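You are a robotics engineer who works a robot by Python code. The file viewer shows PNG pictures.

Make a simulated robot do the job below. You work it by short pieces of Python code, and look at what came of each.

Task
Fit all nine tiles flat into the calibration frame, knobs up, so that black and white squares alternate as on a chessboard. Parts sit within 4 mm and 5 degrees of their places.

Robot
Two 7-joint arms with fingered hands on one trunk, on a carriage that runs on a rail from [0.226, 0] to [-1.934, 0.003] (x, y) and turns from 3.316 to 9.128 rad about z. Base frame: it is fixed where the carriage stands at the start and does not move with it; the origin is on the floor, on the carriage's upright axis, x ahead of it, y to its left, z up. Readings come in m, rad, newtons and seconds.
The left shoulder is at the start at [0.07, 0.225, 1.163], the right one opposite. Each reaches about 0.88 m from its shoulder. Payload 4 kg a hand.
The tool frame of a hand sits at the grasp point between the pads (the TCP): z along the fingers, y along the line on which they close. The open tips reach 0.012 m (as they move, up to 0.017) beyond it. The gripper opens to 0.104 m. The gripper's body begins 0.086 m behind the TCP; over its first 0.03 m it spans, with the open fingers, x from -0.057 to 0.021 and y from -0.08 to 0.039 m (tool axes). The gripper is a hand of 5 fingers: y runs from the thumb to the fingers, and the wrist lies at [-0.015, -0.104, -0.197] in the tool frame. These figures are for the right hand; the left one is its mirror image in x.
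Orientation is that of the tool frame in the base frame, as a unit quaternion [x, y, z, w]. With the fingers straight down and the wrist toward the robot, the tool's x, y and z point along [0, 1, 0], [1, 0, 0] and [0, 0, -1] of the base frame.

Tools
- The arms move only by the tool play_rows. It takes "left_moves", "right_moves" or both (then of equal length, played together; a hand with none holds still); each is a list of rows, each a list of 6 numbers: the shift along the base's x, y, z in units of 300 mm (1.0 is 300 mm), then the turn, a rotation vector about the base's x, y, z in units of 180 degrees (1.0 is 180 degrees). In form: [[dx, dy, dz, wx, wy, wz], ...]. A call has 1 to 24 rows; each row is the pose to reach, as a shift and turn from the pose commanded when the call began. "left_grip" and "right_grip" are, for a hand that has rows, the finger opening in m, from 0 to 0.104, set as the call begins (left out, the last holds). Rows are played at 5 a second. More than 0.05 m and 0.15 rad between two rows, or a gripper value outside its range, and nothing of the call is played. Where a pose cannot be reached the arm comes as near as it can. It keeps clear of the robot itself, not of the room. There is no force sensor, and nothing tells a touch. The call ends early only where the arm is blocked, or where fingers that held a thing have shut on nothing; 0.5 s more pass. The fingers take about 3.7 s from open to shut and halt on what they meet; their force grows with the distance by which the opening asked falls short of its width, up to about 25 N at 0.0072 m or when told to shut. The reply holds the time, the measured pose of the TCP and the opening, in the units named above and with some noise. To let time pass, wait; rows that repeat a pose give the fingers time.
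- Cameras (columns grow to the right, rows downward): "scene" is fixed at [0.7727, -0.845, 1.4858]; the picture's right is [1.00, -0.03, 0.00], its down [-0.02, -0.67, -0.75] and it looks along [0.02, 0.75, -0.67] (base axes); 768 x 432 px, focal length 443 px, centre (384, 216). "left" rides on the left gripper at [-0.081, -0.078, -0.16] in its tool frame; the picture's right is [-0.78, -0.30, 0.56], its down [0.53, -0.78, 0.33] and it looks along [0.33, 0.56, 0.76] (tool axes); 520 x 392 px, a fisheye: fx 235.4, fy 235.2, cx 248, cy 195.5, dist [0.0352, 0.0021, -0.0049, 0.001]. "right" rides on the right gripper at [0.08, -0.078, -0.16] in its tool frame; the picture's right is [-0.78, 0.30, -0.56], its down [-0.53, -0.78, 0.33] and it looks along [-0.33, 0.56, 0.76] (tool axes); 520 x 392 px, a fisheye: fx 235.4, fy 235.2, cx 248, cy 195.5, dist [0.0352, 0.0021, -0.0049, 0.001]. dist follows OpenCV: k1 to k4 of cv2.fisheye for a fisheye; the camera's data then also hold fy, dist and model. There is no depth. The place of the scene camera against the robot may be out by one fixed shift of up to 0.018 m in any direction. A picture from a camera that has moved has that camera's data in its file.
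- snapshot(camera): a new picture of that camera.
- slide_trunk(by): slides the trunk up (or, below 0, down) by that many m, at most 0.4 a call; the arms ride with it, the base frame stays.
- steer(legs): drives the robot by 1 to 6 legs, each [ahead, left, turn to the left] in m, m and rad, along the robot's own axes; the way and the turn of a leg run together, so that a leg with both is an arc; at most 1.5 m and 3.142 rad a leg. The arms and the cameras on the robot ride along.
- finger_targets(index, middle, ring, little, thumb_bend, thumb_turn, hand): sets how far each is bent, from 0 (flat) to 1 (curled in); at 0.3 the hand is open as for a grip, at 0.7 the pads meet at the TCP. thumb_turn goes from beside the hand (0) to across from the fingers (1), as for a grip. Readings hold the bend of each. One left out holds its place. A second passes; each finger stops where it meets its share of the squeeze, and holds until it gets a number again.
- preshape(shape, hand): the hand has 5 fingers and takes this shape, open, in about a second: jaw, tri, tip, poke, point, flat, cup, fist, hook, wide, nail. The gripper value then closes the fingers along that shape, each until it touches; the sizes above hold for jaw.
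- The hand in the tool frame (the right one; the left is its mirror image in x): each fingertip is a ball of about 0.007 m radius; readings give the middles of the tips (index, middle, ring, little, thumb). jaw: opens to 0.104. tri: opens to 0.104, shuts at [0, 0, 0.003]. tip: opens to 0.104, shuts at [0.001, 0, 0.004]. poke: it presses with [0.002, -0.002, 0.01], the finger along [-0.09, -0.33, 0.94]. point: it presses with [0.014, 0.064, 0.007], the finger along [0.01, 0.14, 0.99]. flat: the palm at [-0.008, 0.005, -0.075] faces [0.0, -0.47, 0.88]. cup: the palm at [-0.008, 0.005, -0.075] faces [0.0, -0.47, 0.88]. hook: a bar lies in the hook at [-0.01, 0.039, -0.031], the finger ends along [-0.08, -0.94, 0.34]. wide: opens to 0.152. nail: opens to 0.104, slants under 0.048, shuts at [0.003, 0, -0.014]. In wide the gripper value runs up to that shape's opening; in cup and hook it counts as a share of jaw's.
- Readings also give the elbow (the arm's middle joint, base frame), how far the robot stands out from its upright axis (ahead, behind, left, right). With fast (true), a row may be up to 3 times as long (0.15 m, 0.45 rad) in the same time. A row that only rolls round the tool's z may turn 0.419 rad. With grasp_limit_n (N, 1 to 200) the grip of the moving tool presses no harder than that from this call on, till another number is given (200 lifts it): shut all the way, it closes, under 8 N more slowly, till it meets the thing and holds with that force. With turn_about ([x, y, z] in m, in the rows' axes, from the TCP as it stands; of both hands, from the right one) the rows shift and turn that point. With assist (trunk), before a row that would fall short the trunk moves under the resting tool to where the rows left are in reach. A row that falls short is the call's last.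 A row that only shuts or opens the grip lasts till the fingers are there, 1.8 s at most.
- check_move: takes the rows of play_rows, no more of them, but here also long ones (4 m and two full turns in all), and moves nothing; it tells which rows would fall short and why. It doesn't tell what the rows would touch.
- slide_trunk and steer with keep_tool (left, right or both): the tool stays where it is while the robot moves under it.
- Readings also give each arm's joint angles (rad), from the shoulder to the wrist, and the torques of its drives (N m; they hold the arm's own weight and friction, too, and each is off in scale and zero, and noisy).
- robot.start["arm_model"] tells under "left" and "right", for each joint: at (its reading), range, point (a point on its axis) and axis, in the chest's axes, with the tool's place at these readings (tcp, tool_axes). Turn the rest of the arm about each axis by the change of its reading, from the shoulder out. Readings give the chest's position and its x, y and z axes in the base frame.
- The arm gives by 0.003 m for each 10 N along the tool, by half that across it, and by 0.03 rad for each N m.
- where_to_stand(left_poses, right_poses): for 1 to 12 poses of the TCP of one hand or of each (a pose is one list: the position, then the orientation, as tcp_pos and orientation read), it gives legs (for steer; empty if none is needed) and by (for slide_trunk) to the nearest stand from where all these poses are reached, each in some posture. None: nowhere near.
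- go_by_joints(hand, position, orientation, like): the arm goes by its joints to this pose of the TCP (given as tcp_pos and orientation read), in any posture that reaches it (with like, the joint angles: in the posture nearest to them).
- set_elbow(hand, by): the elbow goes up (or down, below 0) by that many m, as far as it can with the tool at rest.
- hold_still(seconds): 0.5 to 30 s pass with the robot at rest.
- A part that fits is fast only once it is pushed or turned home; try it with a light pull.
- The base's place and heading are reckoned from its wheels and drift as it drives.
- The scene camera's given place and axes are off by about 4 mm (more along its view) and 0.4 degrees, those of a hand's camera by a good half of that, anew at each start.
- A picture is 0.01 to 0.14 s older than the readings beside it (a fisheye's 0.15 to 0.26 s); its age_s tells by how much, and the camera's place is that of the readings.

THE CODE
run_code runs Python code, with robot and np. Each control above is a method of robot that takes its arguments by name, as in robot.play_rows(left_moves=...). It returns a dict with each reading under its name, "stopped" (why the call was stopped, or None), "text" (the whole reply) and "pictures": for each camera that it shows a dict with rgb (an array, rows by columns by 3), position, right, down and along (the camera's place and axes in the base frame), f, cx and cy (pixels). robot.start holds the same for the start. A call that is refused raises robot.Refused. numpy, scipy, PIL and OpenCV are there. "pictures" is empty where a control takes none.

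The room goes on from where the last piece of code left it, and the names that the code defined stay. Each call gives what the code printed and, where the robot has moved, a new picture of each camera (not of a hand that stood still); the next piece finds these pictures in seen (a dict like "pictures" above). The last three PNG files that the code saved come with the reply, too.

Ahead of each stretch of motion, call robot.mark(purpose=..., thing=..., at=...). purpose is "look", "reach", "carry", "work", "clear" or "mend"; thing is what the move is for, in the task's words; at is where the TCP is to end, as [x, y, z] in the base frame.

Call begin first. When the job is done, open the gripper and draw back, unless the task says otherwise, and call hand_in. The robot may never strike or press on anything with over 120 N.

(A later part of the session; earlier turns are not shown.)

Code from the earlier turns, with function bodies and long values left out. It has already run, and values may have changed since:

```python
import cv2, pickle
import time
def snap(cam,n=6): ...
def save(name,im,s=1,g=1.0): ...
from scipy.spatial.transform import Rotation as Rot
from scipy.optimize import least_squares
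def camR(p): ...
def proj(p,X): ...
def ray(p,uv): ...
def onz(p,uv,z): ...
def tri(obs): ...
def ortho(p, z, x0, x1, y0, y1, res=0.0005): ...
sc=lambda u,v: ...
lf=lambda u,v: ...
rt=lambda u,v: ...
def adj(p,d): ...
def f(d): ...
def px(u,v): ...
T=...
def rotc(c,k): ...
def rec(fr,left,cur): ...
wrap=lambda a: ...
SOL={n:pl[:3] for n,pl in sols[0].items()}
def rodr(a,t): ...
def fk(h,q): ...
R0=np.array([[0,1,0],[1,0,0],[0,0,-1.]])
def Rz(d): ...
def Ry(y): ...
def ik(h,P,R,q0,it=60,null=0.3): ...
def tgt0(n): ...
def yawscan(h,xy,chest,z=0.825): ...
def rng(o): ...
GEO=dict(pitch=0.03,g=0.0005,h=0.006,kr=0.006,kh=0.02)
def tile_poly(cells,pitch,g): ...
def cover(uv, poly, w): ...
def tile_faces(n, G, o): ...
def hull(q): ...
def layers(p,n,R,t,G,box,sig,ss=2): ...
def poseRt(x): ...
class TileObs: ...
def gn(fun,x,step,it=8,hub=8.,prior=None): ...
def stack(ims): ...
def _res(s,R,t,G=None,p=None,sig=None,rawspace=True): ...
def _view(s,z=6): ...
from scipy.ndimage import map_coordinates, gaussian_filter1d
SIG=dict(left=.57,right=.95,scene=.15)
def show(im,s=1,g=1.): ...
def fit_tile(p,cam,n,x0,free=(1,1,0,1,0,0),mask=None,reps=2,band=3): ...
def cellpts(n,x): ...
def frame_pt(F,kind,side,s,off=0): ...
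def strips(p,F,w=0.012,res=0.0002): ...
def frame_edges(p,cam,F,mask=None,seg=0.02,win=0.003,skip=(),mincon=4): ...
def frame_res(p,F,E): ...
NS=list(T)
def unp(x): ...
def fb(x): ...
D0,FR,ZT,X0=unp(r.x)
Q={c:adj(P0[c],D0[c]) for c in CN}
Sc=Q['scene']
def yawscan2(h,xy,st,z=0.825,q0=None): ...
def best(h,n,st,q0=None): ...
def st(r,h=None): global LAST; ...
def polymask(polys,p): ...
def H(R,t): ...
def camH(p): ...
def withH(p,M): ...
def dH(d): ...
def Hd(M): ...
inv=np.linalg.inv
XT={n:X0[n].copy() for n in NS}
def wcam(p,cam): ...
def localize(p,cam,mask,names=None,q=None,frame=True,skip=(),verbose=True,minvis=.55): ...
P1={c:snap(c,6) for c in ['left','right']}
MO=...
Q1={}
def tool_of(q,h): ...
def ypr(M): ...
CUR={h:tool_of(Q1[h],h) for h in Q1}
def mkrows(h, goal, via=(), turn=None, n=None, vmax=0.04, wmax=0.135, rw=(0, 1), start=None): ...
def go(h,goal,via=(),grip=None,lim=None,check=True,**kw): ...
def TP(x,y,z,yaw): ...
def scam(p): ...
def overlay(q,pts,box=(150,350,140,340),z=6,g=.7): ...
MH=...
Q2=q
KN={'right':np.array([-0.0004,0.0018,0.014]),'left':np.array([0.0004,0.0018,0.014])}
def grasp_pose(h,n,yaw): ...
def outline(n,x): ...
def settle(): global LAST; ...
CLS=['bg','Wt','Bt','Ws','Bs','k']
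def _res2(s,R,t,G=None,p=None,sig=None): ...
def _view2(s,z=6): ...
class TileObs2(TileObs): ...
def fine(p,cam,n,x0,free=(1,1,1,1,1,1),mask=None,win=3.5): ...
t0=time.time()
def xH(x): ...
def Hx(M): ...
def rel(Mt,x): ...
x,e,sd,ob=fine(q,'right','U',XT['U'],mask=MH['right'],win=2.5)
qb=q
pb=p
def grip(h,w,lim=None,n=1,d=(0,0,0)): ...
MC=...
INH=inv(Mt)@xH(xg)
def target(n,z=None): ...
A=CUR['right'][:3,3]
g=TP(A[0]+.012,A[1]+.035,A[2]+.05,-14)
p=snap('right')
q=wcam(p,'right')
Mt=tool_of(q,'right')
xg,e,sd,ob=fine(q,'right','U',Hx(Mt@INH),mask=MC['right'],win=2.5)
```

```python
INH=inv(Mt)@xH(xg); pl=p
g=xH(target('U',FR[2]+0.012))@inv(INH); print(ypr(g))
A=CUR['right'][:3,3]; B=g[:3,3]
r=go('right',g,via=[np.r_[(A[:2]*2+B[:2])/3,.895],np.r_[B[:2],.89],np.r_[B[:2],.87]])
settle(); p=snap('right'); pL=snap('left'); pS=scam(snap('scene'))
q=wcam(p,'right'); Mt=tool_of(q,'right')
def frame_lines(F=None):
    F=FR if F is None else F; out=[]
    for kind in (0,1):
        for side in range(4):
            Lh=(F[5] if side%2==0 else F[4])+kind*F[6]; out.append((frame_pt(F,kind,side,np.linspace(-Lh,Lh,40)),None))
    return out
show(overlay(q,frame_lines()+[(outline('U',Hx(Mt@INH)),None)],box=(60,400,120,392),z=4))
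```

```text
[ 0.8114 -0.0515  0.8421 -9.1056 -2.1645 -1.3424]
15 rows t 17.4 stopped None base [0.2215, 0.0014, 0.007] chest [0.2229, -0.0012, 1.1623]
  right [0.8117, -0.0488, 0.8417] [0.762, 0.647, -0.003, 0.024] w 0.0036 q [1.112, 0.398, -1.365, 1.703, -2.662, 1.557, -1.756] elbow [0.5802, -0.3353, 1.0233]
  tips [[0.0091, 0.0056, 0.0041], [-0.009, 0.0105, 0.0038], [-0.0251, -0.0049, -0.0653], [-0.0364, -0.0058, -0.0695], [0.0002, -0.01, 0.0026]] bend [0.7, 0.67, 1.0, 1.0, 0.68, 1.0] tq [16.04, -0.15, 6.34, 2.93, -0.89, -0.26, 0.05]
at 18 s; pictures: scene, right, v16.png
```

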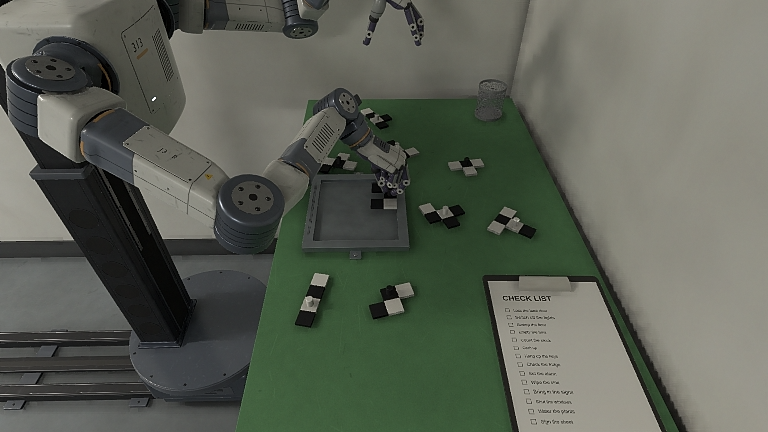

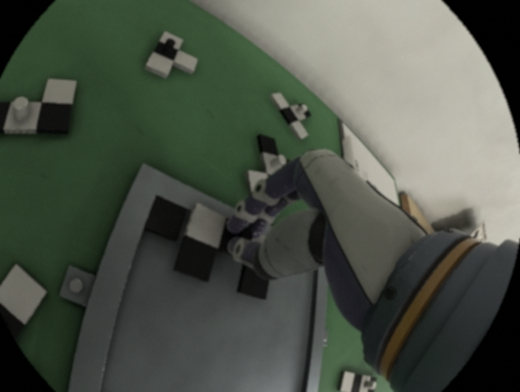

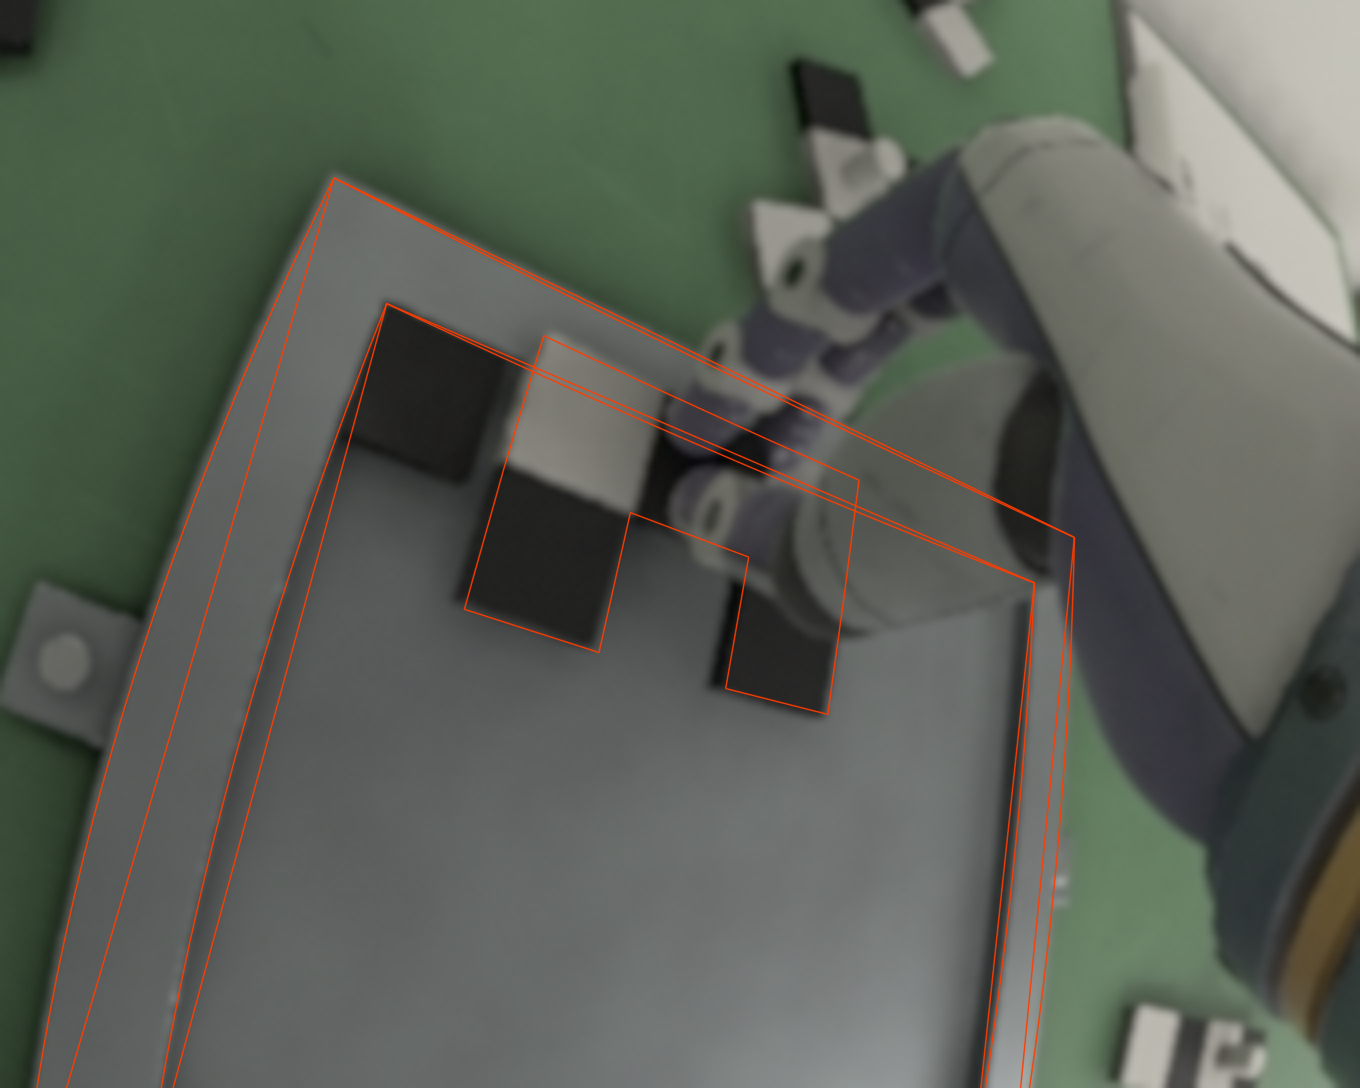

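```python
def frame_lines(F=None):
    F=FR if F is None else F; out=[]
    for kind in (0,1):
        L=[]
        for side,sg in zip(range(4),(1,-1,-1,1)):
            Lh=(F[5] if side%2==0 else F[4])+kind*F[6]; L.append(frame_pt(F,kind,side,sg*np.linspace(-Lh,Lh,40)))
        out.append((np.vstack(L),None))
    return out
def sil(q,n,x,d=3,knob_only=False):
    R,t=poseRt(x); m=np.zeros(q['rgb'].shape[:2],np.uint8)
    for lab,X,ty in tile_faces(n,GEO,R.T@(q['position']-t)):
        if knob_only and ty!=2: continue
        cv2.fillConvexPoly(m,hull(proj(q,X@R.T+t)).round().astype(np.int32),1)
    return cv2.dilate(m,cv2.getStructuringElement(cv2.MORPH_ELLIPSE,(2*d+1,2*d+1)))>0
def fit2(q,cam,n,x,free,mask):
    x,e,sd,ob=fit_tile(q,cam,n,x,(1,1,0,1,0,0),mask=mask)
    if cam=='scene' or np.linalg.norm(q['position']-x[:3])>.36: return fit_tile(q,cam,n,x,free,mask=mask,reps=1)
    return fine(q,cam,n,x,free,mask=mask,win=2.5)
def localize(p,cam,mask,names=None,q=None,frame=True,skip=(),verbose=True,minvis=.7,emask=None):
    q=q or wcam(p,cam); M0=camH(q); obs=[]
    for n in (NS if names is None else names):
        uv=proj(q,cellpts(n,XT[n])); ok=(uv[:,0]>6)&(uv[:,0]<513)&(uv[:,1]>6)&(uv[:,1]<385)
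        vis=np.array([o and mask[int(v),int(u)] for o,(u,v) in zip(ok,uv)])
        if vis.mean()<minvis: continue
        x,e,sd,ob=fit2(q,cam,n,XT[n],(1,1,1,1,0,0),mask)
        if e<6: obs.append((n,proj(q,cellpts(n,x))[vis],e,cellpts(n,XT[n])[vis],vis))
        else: print('bad fit',n,e)
    E=np.zeros((0,7))
    def f(d):
        qq=withH(p,M0@dH(d)); r=[(proj(qq,X)-uv).ravel()/.2 for n,uv,e,X,v in obs]
        return np.concatenate(r+[frame_res(qq,FR,E)/.25,d/np.r_[[.003]*3,[.006]*3]])
    d=least_squares(f,np.zeros(6),x_scale='jac',loss='soft_l1').x
    if frame:
        for win in (0.003,0.0012):
            E=frame_edges(withH(p,M0@dH(d)),cam,FR,mask if emask is None else emask,win=win,skip=skip,seg=.015,mincon=3); d=least_squares(f,d,x_scale='jac',loss='soft_l1').x; d=least_squares(f,d,x_scale='jac',loss='cauchy').x
    qq=withH(p,M0@dH(d))
    if verbose:
        rr=frame_res(qq,FR,E)
        print(cam,'tiles',[(n,round(float(e),1),float(np.abs(proj(qq,X)-uv).max().round(2))) for n,uv,e,X,v in obs],'shift mm',((qq['position']-M0[:3,3])*1e3).round(1),'rot mrad',(M0[:3,:3]@d[3:]*1e3).round(1))
        print('   edges',['%s%d n%d %.2f'%('io'[k],s,m.sum(),np.median(rr[m])) for k in (0,1) for s in range(4) for m in [(E[:,0]==k)&(E[:,1]==s)] if m.any()])
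    return qq,obs,E
others=[n for n in NS if n!='U']
mk=MC['right']&~sil(q,'U',Hx(Mt@INH),4)
q,obs,E=localize(p,'right',mk,others); Mt=tool_of(q,'right'); print(ypr(Mt))
VIEWS=[(q,'right',obs,E)]
xg,e,sd,ob=fine(q,'right','U',Hx(Mt@INH),mask=MC['right'],win=2.5); print('in hand',rel(Mt,xg),e)
def err(n,x): d=x-target(n); d[3]=wrap(d[3]); d[:3]*=1e3; return d.round(2)
print('err',err('U',xg))
qL=withH(pL,camH(Q1['left'])@inv(camH(P1['left']))@camH(pL))
def around(q,X,r): u,v=proj(q,X).round().astype(int); Hh,W=q['rgb'].shape[:2]; u=np.clip(u,r,W-r); v=np.clip(v,r,Hh-r); return (u-r,u+r,v-r,v+r)
show(np.hstack([overlay(pS,frame_lines()+[(outline('U',xg),None)],box=around(pS,xg[:3],32),z=12),overlay(qL,frame_lines()+[(outline('U',xg),None)],box=around(qL,xg[:3],64),z=6)])); print(around(pS,xg[:3],32),around(qL,xg[:3],64))
show(overlay(q,[],box=(130,280,160,310),z=7,g=.55))
```

```text
right tiles [('L', 2.3, 0.14), ('T4', 1.6, 0.14), ('T5', 2.1, 0.09)] shift mm [-0.6 -1.2 -0.1] rot mrad [ 3.3  1.  -0.3]
   edges ['i0 n1 0.36', 'i1 n9 -0.08', 'i3 n8 0.02', 'o0 n5 0.01', 'o1 n7 0.03', 'o3 n2 -0.19']
[ 0.8138 -0.0524  0.8431 -9.4111 -2.2915 -1.4938]
in hand [  2.04  -1.44 -14.77   7.07   0.78   1.02] 1.2150952195722087
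err [ 2.65 -1.41 13.04 -2.06 -1.36 -0.61]
(np.int64(358), np.int64(422), np.int64(162), np.int64(226)) (np.int64(378), np.int64(506), np.int64(138), np.int64(266))
at 18 s; pictures: v17.png, v18.png
```

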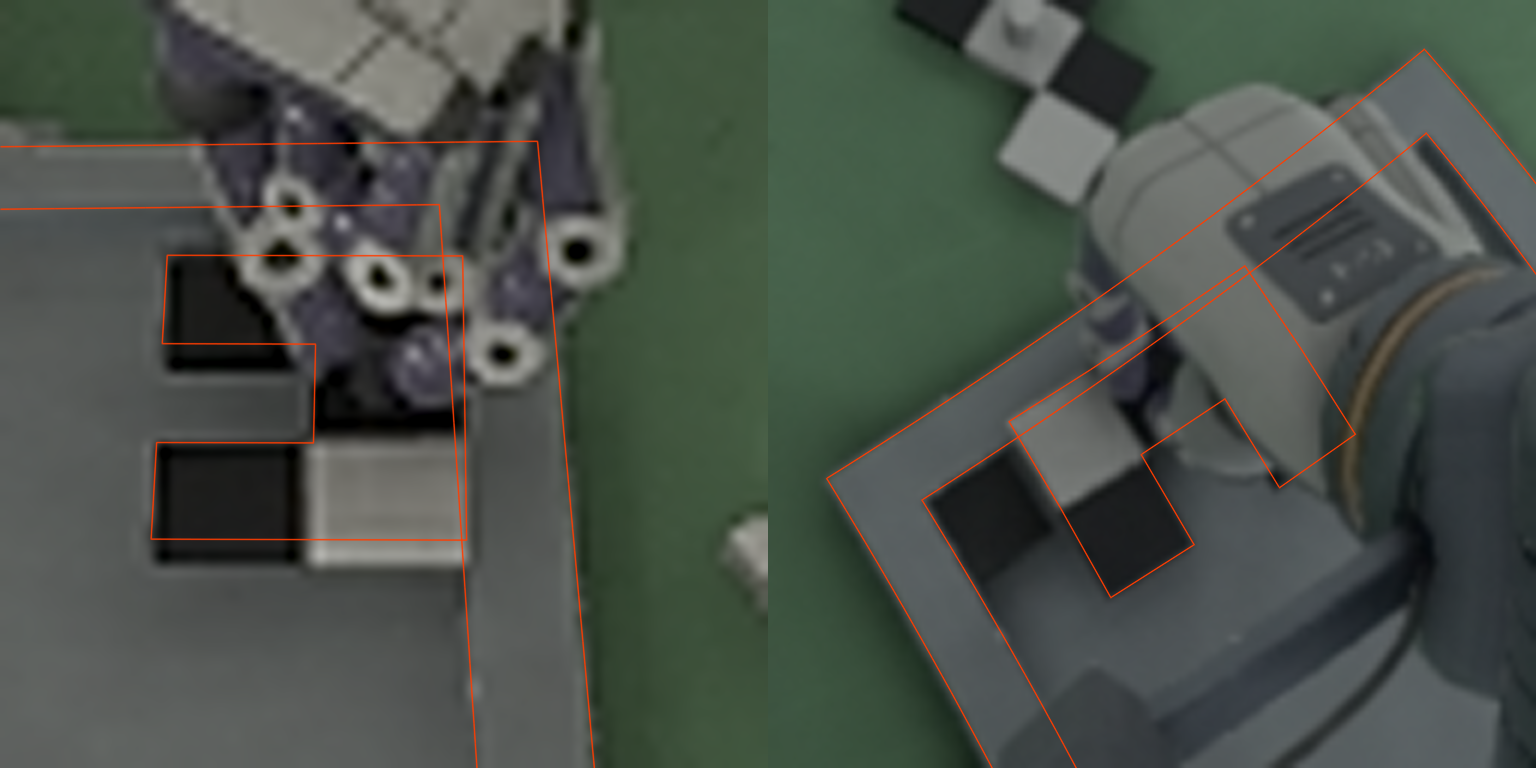

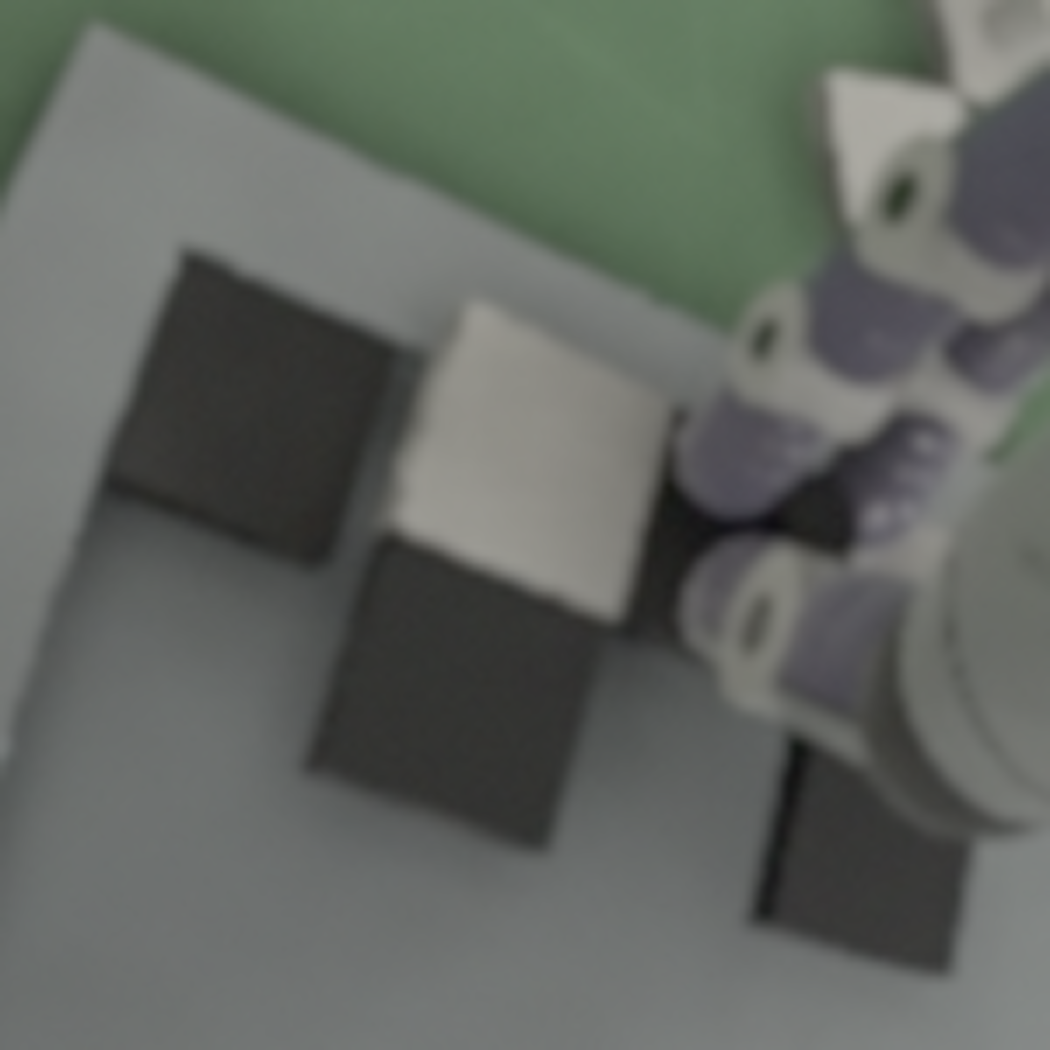

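```python
T['K']=dict(c=[(0,0)],w=0); SOL['K']=(5,6,0)
xk=target('K',0.8145); obsK=[]
for cam,qq,mk_ in [('left',Q['left'],None),('left',Q1['left'],None),('right',Q['right'],None),('right',Q1['right'],None),('right',q,mk),('scene',Sc,None)]:
    ob=TileObs2(qq,'K',*poseRt(xk),SIG[cam],mask=mk_,gam=1.3 if cam=='scene' else None,band=4); ob.win=2.5; obsK.append(ob)
def fk_(x): return np.concatenate([ob.res(*poseRt(x),dict(pitch=.03,g=x[6],h=x[7],kr=1e-4,kh=1e-4)) for ob in obsK])
x,e,sd=gn(fk_,np.r_[xk,0.0,0.007],[1e-4,1e-4,1e-4,0,0,0,5e-5,1e-4],it=12,hub=4); print(err('K',x[:6]),x[6:]*1e3,e,sd*1e3)
# profile across the far inner wall, to find the floor
pr=[]
for zz in np.arange(0.003,-0.016,-0.001):
    X=frame_pt(FR,0,3,np.linspace(-.04,.04,60)); X[:,2]+=zz; uv=proj(q,X); a=map_coordinates(q['rgb'].mean(2),[uv[:,1],uv[:,0]],order=1).mean()
    X=frame_pt(FR,0,1,np.linspace(-.04,.04,60)); X[:,2]+=zz; uv=proj(Sc,X); b=map_coordinates(Sc['rgb'][...,2]-Sc['rgb'][...,0],[uv[:,1],uv[:,0]],order=1).mean()
    X=frame_pt(FR,1,3,np.linspace(.03,.09,60)); X[:,2]+=zz; uv=proj(Sc,X); c=map_coordinates(Sc['rgb'][...,2],[uv[:,1],uv[:,0]],order=1).mean()
    print(round(zz*1e3),a.round(1),b.round(1),c.round(1))
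# the held tile from the other two cameras
def boxmask(q,box,z,poly):
    m=np.zeros(q['rgb'].shape[:2],np.uint8); cv2.fillPoly(m,[(np.array(poly)/z+[box[0],box[2]]-.5).round().astype(np.int32)],1); return m>0
mS=boxmask(pS,(358,422,162,226),12,[(100,220),(205,220),(235,300),(300,400),(440,420),(440,620),(100,620)])
mL=boxmask(qL,(378,506,138,266),6,[(232,410),(290,360),(365,440),(410,480),(460,540),(340,630),(290,540),(300,520)])
print(err('U',fit_tile(pS,'scene','U',xg,mask=mS)[0]),err('U',fine(qL,'left','U',xg,(1,1,0,1,0,0),mask=mL,win=2.5)[0]),err('U',xg))
```

```text
[ 0.32 -0.31  0.82  0.    0.    0.  ] [-0.1636  7.5281] 3.2186526050642015 [0.1033 0.0858 0.1905 0.     0.     0.     0.081  0.3386]
3 88.0 1.6 76.1
2 84.5 2.2 76.9
1 76.4 2.9 67.1
0 63.4 3.5 55.0
-1 48.0 4.0 44.2
-2 34.2 4.4 42.6
-3 25.9 4.8 43.4
-4 22.9 4.7 44.4
-5 23.5 4.5 45.0
-6 26.9 4.2 45.3
-7 33.3 3.8 45.4
-8 41.3 3.2 45.1
-9 49.0 2.6 44.7
-10 54.6 2.1 44.1
-11 57.9 1.7 41.9
-12 59.7 1.3 39.5
-13 61.0 1.0 37.3
-14 62.5 0.9 36.4
-15 64.3 0.9 35.7
[ 2.22 -0.61 13.04 -1.58 -1.36 -0.61] [ 1.97 -2.44 13.04 -3.17 -1.36 -0.61] [ 2.65 -1.41 13.04 -2.06 -1.36 -0.61]
at 18 s; pictures: none, as the robot has not moved
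```

```python
def place_goal(n,xg,Mt,dz,off=(0,0,0),tilt=1.):
    t=target(n,FR[2]+dz*1e-3); t[:2]+=np.array(off[:2])*1e-3; t[3]+=off[2]; t[4:6]=xg[4:6]*(1-tilt)
    return xH(t)@inv(xH(xg))@Mt
def measure(h,n,names=None,skip=(),do_settle=True,z=5,view=True,free=(1,1,1,1,1,1)):
    global p,q,Mt,xg,INH,ob,E,obs
    if do_settle: settle()
    p=snap(h); q=wcam(p,h); Mt=tool_of(q,h)
    mk=MC[h]&~sil(q,n,Hx(Mt@INH),4)
    q,obs,E=localize(p,h,mk,[m for m in NS if m!=n and m not in PLACED] if names is None else names,skip=skip); Mt=tool_of(q,h); print('tool',ypr(Mt))
    xg,e,sd,ob=fine(q,h,n,Hx(Mt@INH),free,mask=MC[h],win=2.5); print('in hand',rel(Mt,xg),round(e,2),'ERR',err(n,xg))
    INH=inv(Mt)@xH(xg); CUR[h]=Mt.copy()
    if view: show(overlay(q,frame_lines()+[(outline(n,xg),None)],box=around(q,xg[:3],100),z=z))
PLACED=[]
INH=inv(Mt)@xH(xg); CUR['right']=Mt.copy()
g=place_goal('U',xg,Mt,2.5,(-0.9,-0.9,0)); B=g[:3,3]
r=go('right',g,via=[B+[0,0,.009],B+[0,0,.007]],n=5)
measure('right','U')
pS=scam(snap('scene')); show(overlay(pS,frame_lines()+[(outline('U',xg),None)],box=around(pS,xg[:3],32),z=12))
```

```text
5 rows t 19.4 stopped None base [0.2215, 0.0014, 0.007] chest [0.2229, -0.0013, 1.1623]
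  right [0.8087, -0.0494, 0.831] [0.75, 0.661, 0.002, 0.013] w 0.0049 q [1.091, 0.424, -1.37, 1.714, -2.66, 1.497, -1.772] elbow [0.5793, -0.3426, 1.0187]
  tips [[0.0077, 0.0059, 0.004], [-0.0083, 0.011, 0.0036], [-0.0251, -0.0049, -0.0653], [-0.0364, -0.0058, -0.0695], [0.0002, -0.01, 0.0026]] bend [0.7, 0.68, 1.0, 1.0, 0.68, 1.0] tq [15.61, -0.97, 6.01, 3.09, -0.91, -0.28, 0.03]
right tiles [('L', 2.2, 0.15), ('T4', 1.7, 0.11), ('T5', 2.5, 0.19)] shift mm [ 0.8 -0.1 -0.6] rot mrad [1.7 0.3 1.1]
   edges ['i0 n1 -0.01', 'i1 n10 -0.22', 'i3 n6 -0.06', 'o0 n5 0.06', 'o1 n7 0.13', 'o3 n1 -0.17']
tool [ 0.8104 -0.0521  0.8314 -7.164  -0.9624 -1.1116]
in hand [  1.96  -1.97 -15.16   7.82  -0.14   1.87] 1.39 ERR [-0.93 -1.22  0.88  0.93 -0.86  0.76]
at 20 s; pictures: scene, right, v19.png, v20.png
```

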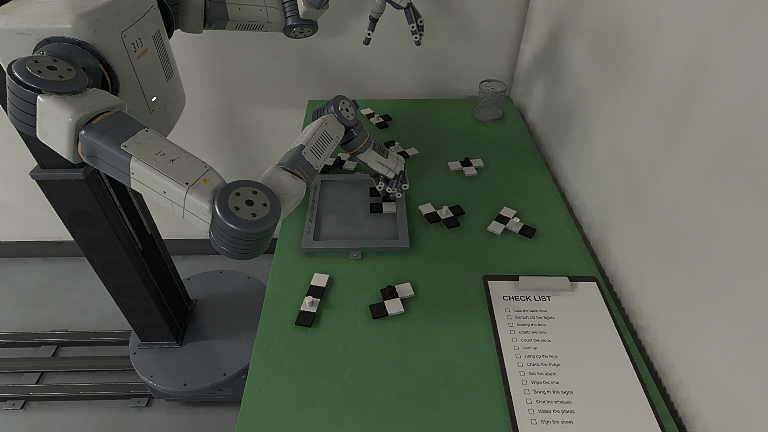

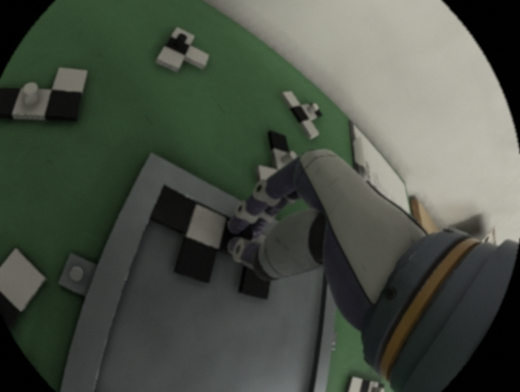

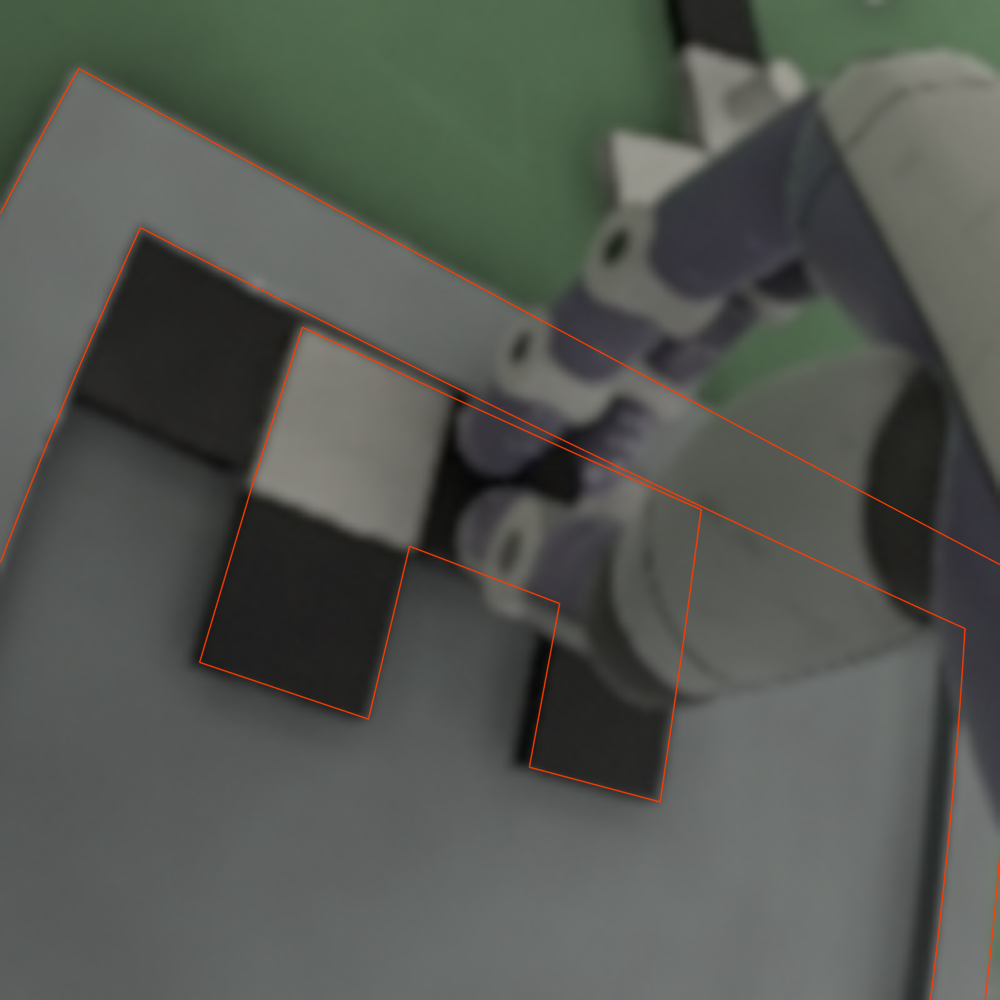

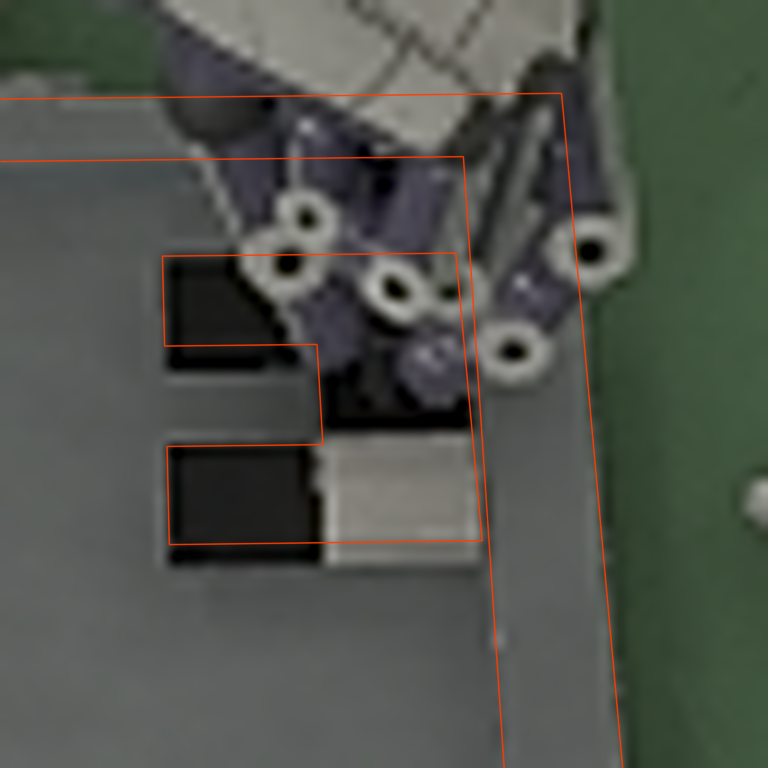

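```python
g=place_goal('U',xg,Mt,-0.2,(0.6,0.4,0),tilt=0)
r=go('right',g,n=2)
measure('right','U',view=False)
robot.mark(purpose='clear',thing='U-shaped tile',at=(Mt[:3,3]+[0,0,.04]).round(3).tolist())
d=err('U',xg)
if abs(d[0])<1 and abs(d[1])<1 and abs(d[3])<.8:
    r=grip('right',0.028); settle()
    p=snap('right'); q=wcam(p,'right')
    q,obs,E=localize(p,'right',MH['right']&~sil(q,'U',xg,4),others); Mt=tool_of(q,'right'); CUR['right']=Mt.copy()
    x,e,sd,ob=fine(q,'right','U',xg*[1,1,1,1,0,0],(1,1,1,1,0,0),mask=MH['right'],win=2.5); print('released',err('U',x),e)
    show(overlay(q,frame_lines()+[(outline('U',x),None)],box=around(q,xg[:3],100),z=5))
```

```text
2 rows t 20.6 stopped None base [0.2215, 0.0014, 0.007] chest [0.2229, -0.0012, 1.1623]
  right [0.8089, -0.0486, 0.8307] [0.756, 0.655, 0.002, 0.012] w 0.0049 q [1.091, 0.414, -1.37, 1.702, -2.663, 1.503, -1.761] elbow [0.5779, -0.3447, 1.0179]
  tips [[0.0077, 0.0059, 0.004], [-0.0083, 0.011, 0.0036], [-0.0251, -0.0049, -0.0653], [-0.0364, -0.0058, -0.0695], [0.0002, -0.01, 0.0026]] bend [0.7, 0.68, 1.0, 1.0, 0.68, 1.0] tq [16.7, -0.93, 6.47, 2.72, -0.77, -0.2, 0.0]
right tiles [('L', 2.2, 0.16), ('T4', 1.7, 0.1), ('T5', 2.1, 0.09)] shift mm [1.  0.  0.3] rot mrad [ 1.8 -1.9  1. ]
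   edges ['i0 n1 0.28', 'i1 n9 -0.09', 'i3 n6 -0.00', 'o0 n5 0.03', 'o1 n7 0.06', 'o3 n1 -0.29']
tool [ 0.8126 -0.051   0.8309 -8.1928 -0.9499 -1.0997]
in hand [  1.71  -1.67 -14.4    8.01   0.34   1.68] 1.41 ERR [ 1.05  0.2   1.12  0.1  -0.37  0.52]
at 21 s; pictures: scene
```

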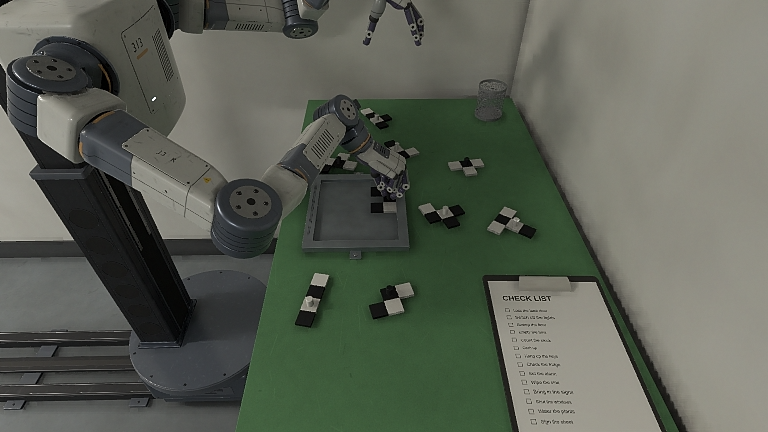

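```python
def release(h,n,names=None,w=0.028,view=True):
    global p,q,Mt,obs,E
    robot.mark(purpose='clear',thing=NAME[n],at=(CUR[h][:3,3]+[0,0,.04]).round(3).tolist())
    r=grip(h,w)
    p=snap(h); q=wcam(p,h)
    q,obs,E=localize(p,h,MH[h]&~sil(q,n,xg,4),[m for m in NS if m!=n and m not in PLACED] if names is None else names); Mt=tool_of(q,h); CUR[h]=Mt.copy()
    x,e,sd,ob=fine(q,h,n,xg*[1,1,1,1,0,0],(1,1,1,1,1,1),mask=MH[h]&MC[h],win=2.5); print('released',err(n,x),e)
    XT[n]=x*[1,1,1,1,0,0]
    if n not in PLACED: PLACED.append(n)
    if view: show(overlay(q,frame_lines()+[(outline(n,x),None)],box=around(q,xg[:3],100),z=5))
NAME={'U':'U-shaped tile','I':'straight tile','S':'S-shaped tile','Y':'Y-shaped tile','L':'L-shaped tile','T4':'small T-shaped tile','T5':'large T-shaped tile','Fa':'F-shaped tile with the black knob','Fb':'F-shaped tile with the white knob'}
release('right','U')
```

```text
t 22.7 stopped None base [0.2215, 0.0014, 0.007] chest [0.2228, -0.0013, 1.1623]
  right [0.8099, -0.0485, 0.8297] [0.756, 0.654, 0.002, 0.012] w 0.0287 q [1.091, 0.412, -1.37, 1.7, -2.663, 1.503, -1.759] elbow [0.5779, -0.3447, 1.0179]
  tips [[0.0095, 0.0214, 0.0031], [-0.0086, 0.0214, 0.004], [-0.0249, -0.0079, -0.056], [-0.0367, -0.0079, -0.0626], [-0.0006, -0.0217, 0.0025]] bend [0.59, 0.59, 0.96, 0.97, 0.59, 1.0] tq [16.03, -1.12, 6.15, 2.93, -0.8, -0.18, 0.0]
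right tiles [('L', 2.3, 0.13), ('T4', 1.9, 0.14), ('T5', 2.3, 0.09)] shift mm [ 0.9 -1.1 -0.6] rot mrad [ 1.5  1.9 -0.8]
   edges ['i0 n1 0.06', 'i1 n9 -0.08', 'i3 n6 0.01', 'o0 n5 0.01', 'o1 n7 0.11', 'o3 n1 -0.26']
released [ 0.64 -0.43 -1.21 -0.36  0.46  1.72] 1.1967590839692421
at 23 s; pictures: scene, right, v21.png
```

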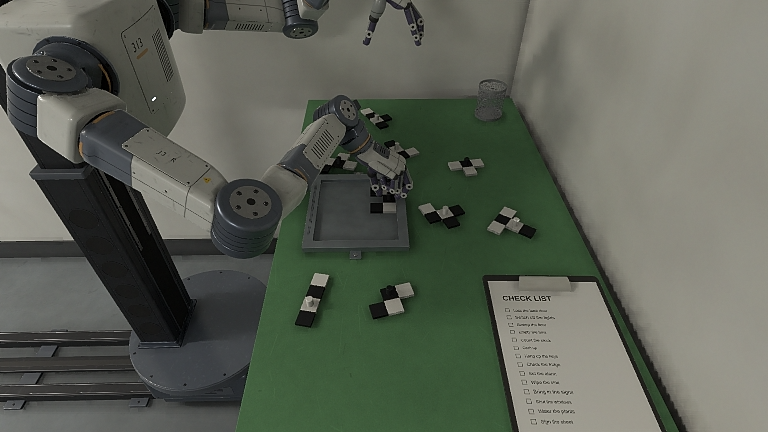

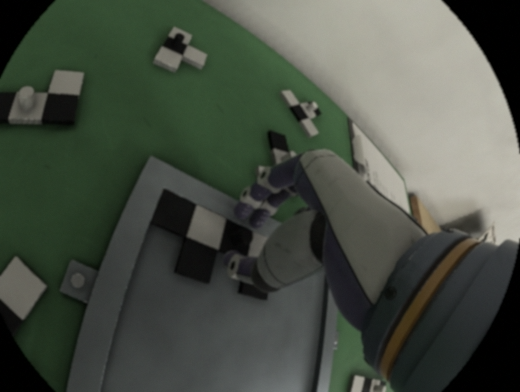

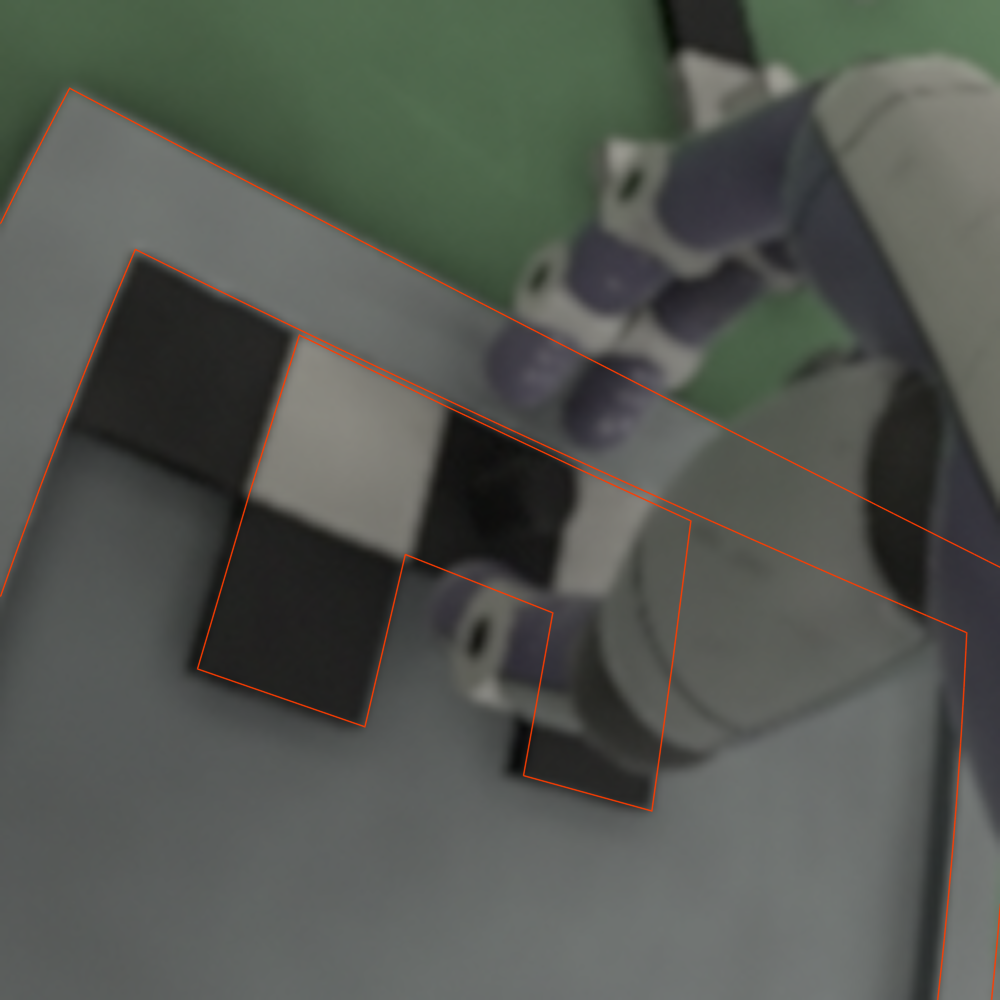

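```python
def chk(h,poses):
    # poses: (x,y,z,yaw) with unwrapped yaw
    A=CUR[h]; y0=YAW.get(h,0); y0=y0+wrap(ypr(A)[3]-y0); rows=[]
    for x,y,z,yw in poses:
        rv=Rot.from_matrix(Ry(yw)@A[:3,:3].T).as_rotvec()
        if abs(yw-y0)>170 and rv[2]*(yw-y0)<0: nr=np.linalg.norm(rv); rv=rv/nr*(nr-2*np.pi)
        rows.append([float(v) for v in np.r_[(np.array([x,y,z])-A[:3,3])/.3,rv/np.pi]])
    return robot.check_move(**{h+'_moves':rows})['text'].split('\n')[0]
YAW={'right':0,'left':0}
def chk_tile(h,n,yaw,rot=None,zt=.885):
    rot=wrap(target(n)[3]-XT[n][3]) if rot is None else rot
    c=ypr(CUR[h]); c[3]=YAW[h]+wrap(c[3]-YAW[h]); a=np.r_[c[:2],max(zt,c[2]),c[3]]; b=np.r_[XT[n][:2],zt,yaw]; t=np.r_[target(n)[:2],zt,yaw+rot]; dn=np.array([0,0,zt-.825,0])
    return chk(h,[a,a+(b-a)/3,a+(b-a)*2/3,b,b-dn,b,b+(t-b)/3,b+(t-b)*2/3,t,t-dn])
for y in (-20,-10,0,10,20,30): print(y,chk_tile('right','I',y)[:200])
for y in (-70,-55,-40,-25,-10): print('S',y,chk_tile('right','S',y)[:200])
```

```text
-20 every row is in reach
-10 every row is in reach
0 every row is in reach
10 every row is in reach
20 every row is in reach
30 every row is in reach
S -70 every row is in reach
S -55 every row is in reach
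S -40 every row is in reach
S -25 every row is in reach
S -10 every row is in reach
at 23 s; pictures: scene
```

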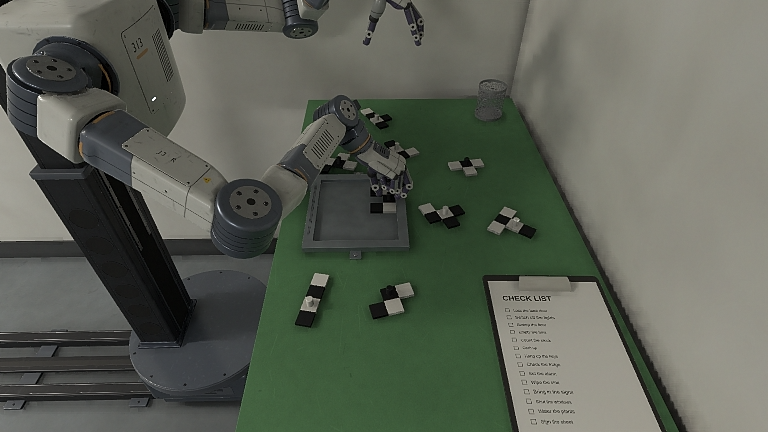

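```python
KN['right']=np.array([0.0005,0.0016,0.0142])
def arc(h,g,zt,up=None):
    A=CUR[h][:3,3]; B=g[:3,3]
    return [np.r_[A[:2],max(A[2],zt)-.01],np.r_[A[:2],max(A[2],zt)+.01],np.r_[B[:2],zt+.01],np.r_[B[:2],(zt+B[2])/2]]
def look_tile(h,n,view=False):
    global p,q,Mt,obs,E
    settle(); p=snap(h); q=wcam(p,h)
    q,obs,E=localize(p,h,MH[h],[m for m in NS if m not in PLACED],minvis=.6); Mt=tool_of(q,h); CUR[h]=Mt.copy(); print('tool',ypr(Mt))
    VIEWS.append((q,h,obs,E))
    x,e,sd,ob=fit2(q,h,n,XT[n],(1,1,0,1,0,0),MH[h]); print(n,'moved by',((x-XT[n])[:4]*[1e3,1e3,1e3,1]).round(2),round(e,2))
    if view: show(overlay(q,frame_lines()+[(outline(n,x),None)],box=around(q,x[:3],100),z=5))
    return x,e
def reach(h,n,yaw,zt=.885,grip=None,via=None,hover=.026,**kw):
    g=grasp_pose(h,n,yaw); robot.mark(purpose='reach',thing=NAME[n],at=g[:3,3].round(3).tolist())
    g[2,3]+=hover; y0=YAW[h]+wrap(ypr(CUR[h])[3]-YAW[h])
    go(h,g,via=arc(h,g,zt) if via is None else via,grip=grip,turn=yaw-y0,**kw); YAW[h]=yaw
    return look_tile(h,n)
x,e=reach('right','I',10,rw=(.08,.95))
pS=scam(snap('scene')); xs,e,sd,ob=fit_tile(pS,'scene','U',target('U')); print('U by scene',err('U',xs),e)
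pL=snap('left'); qL,_,_=localize(pL,'left',MO['left'],others)
xs,e,sd,ob=fine(qL,'left','U',xs,(1,1,0,1,0,0),mask=MO['left'],win=2.5); print('U by left',err('U',xs),e)
```

```text
12 rows t 25.6 stopped None base [0.2216, 0.0014, 0.007] chest [0.2229, -0.0013, 1.1624]
  right [0.6516, -0.3466, 0.8511] [0.644, 0.765, 0.0, 0.0] w 0.0287 q [0.887, 1.574, -1.302, 2.25, -2.327, 0.74, -2.313] elbow [0.312, -0.5663, 1.1556]
  tips [[0.0095, 0.0214, 0.0031], [-0.0086, 0.0214, 0.004], [-0.0252, -0.0068, -0.0558], [-0.0367, -0.0079, -0.0626], [-0.0006, -0.0217, 0.0025]] bend [0.59, 0.59, 0.95, 0.96, 0.59, 1.0] tq [5.65, 6.93, 5.17, 1.25, -0.47, -0.69, 0.06]
right tiles [('Fb', 2.8, 0.12), ('T5', 2.6, 0.1), ('S', 1.6, 0.13), ('I', 2.8, 0.17)] shift mm [ 0.8  0.6 -0.5] rot mrad [ 0.3 -1.1 -0.5]
   edges ['i0 n6 -0.07', 'i2 n7 -0.10', 'i3 n11 0.04', 'o0 n11 0.01', 'o2 n8 0.12', 'o3 n10 -0.23']
tool [ 0.6528 -0.3481  0.851   9.8698 -0.0087  0.0165]
I moved by [ 0.11 -0.04  0.    0.17] 2.89
U by scene [ 0.15  0.37  0.   -0.53  0.    0.  ] 8.863542697669136
left tiles [('L', 2.1, 0.09), ('T4', 3.8, 0.12), ('Fa', 3.1, 0.13), ('Fb', 2.5, 0.13), ('T5', 3.4, 0.06)] shift mm [-0.1  1.  -0.2] rot mrad [-2.2  0.   0.6]
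   edges ['i0 n5 -0.36', 'i1 n11 0.11', 'i2 n5 -0.10', 'i3 n3 0.08', 'o0 n16 0.06', 'o1 n10 -0.08', 'o2 n4 0.07', 'o3 n3 -0.14']
U by left [ 0.45 -0.21  0.    0.05  0.    0.  ] 2.4600044337031783
at 26 s; pictures: scene, right
```

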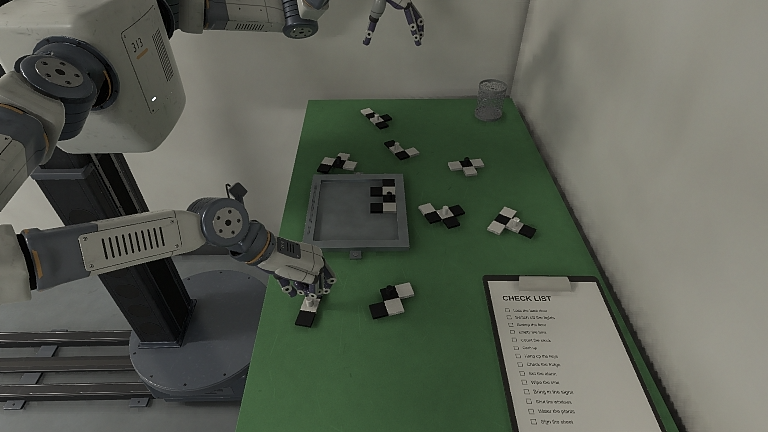

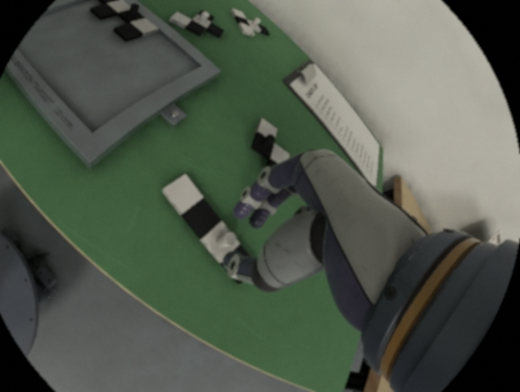

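```python
XT['U']=target('U')+[.0004,0,0,-.1,0,0]
def pick(h,n,x,lim=10,view=True,nrows=2):
    global p,q,Mt,xg,INH,ob
    XT[n]=x; g=grasp_pose(h,n,YAW[h]); B=g[:3,3]
    robot.mark(purpose='reach',thing=NAME[n],at=B.round(3).tolist())
    go(h,g,via=[B+[0,0,.018]],n=4)
    r=grip(h,0.0,lim,n=nrows)
    p=snap(h); q=wcam(p,h)
    q,obs,E=localize(p,h,MC[h]&~sil(q,n,x,4),[m for m in NS if m not in PLACED and m!=n],minvis=.6); Mt=tool_of(q,h); CUR[h]=Mt.copy(); print('tool',ypr(Mt),'planned knob',rel(Mt,x))
    xg,e,sd,ob=fit2(q,h,n,x,(1,1,1,1,1,1),MC[h]); print('gripped',rel(Mt,xg),round(e,2),sd[3:]); INH=inv(Mt)@xH(xg)
    if view: show(overlay(q,[(Mt[:3,:3]@t+Mt[:3,3],0.0065) for t in np.array(LAST[h+'_fingertips'])[[0,1,4]]]+[(outline(n,xg),None)],box=around(q,xg[:3],100),z=4))
pick('right','I',x)
```

```text
4 rows t 27.3 stopped None base [0.2215, 0.0014, 0.007] chest [0.2228, -0.0013, 1.1624]
  right [0.6554, -0.3461, 0.8231] [0.644, 0.765, -0.001, -0.001] w 0.0287 q [0.841, 1.529, -1.332, 2.201, -2.421, 0.7, -2.26] elbow [0.322, -0.566, 1.1414]
  tips [[0.0095, 0.0214, 0.0031], [-0.0086, 0.0214, 0.004], [-0.0252, -0.0068, -0.0558], [-0.0367, -0.0079, -0.0626], [-0.0006, -0.0217, 0.0025]] bend [0.59, 0.59, 0.95, 0.96, 0.59, 1.0] tq [6.46, 7.92, 5.52, 2.01, -0.37, -0.52, 0.01]
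t 29.5 stopped None base [0.2215, 0.0014, 0.007] chest [0.2228, -0.0013, 1.1624]
  right [0.6548, -0.3462, 0.824] [0.644, 0.765, 0.0, 0.0] w 0.0033 q [0.841, 1.531, -1.332, 2.201, -2.419, 0.7, -2.26] elbow [0.322, -0.566, 1.1414]
  tips [[0.0087, 0.0056, 0.0032], [-0.0088, 0.0084, 0.0039], [-0.0242, -0.0066, -0.0622], [-0.0359, -0.0069, -0.067], [-0.0002, -0.011, 0.0038]] bend [0.7, 0.69, 0.99, 1.0, 0.67, 1.0] tq [6.12, 8.19, 5.46, 1.67, -0.36, -0.5, -0.03]
right tiles [('Fb', 2.5, 0.09), ('T5', 2.5, 0.05), ('S', 1.5, 0.06)] shift mm [-0.4  1.   0.2] rot mrad [ 0.4 -1.  -1.9]
   edges ['i0 n5 -0.03', 'i2 n6 -0.15', 'i3 n11 0.03', 'o0 n8 0.06', 'o2 n6 0.18', 'o3 n10 -0.15']
tool [ 0.6566 -0.3479  0.8239  9.8498 -0.0184  0.0117] planned knob [  0.29   0.17 -14.13 -22.12   0.02  -0.01]
gripped [  0.72  -1.41 -14.24 -21.28   0.71   1.57] 2.09 [0.0854 0.1827 0.2555]
at 29 s; pictures: scene, right, v22.png
```

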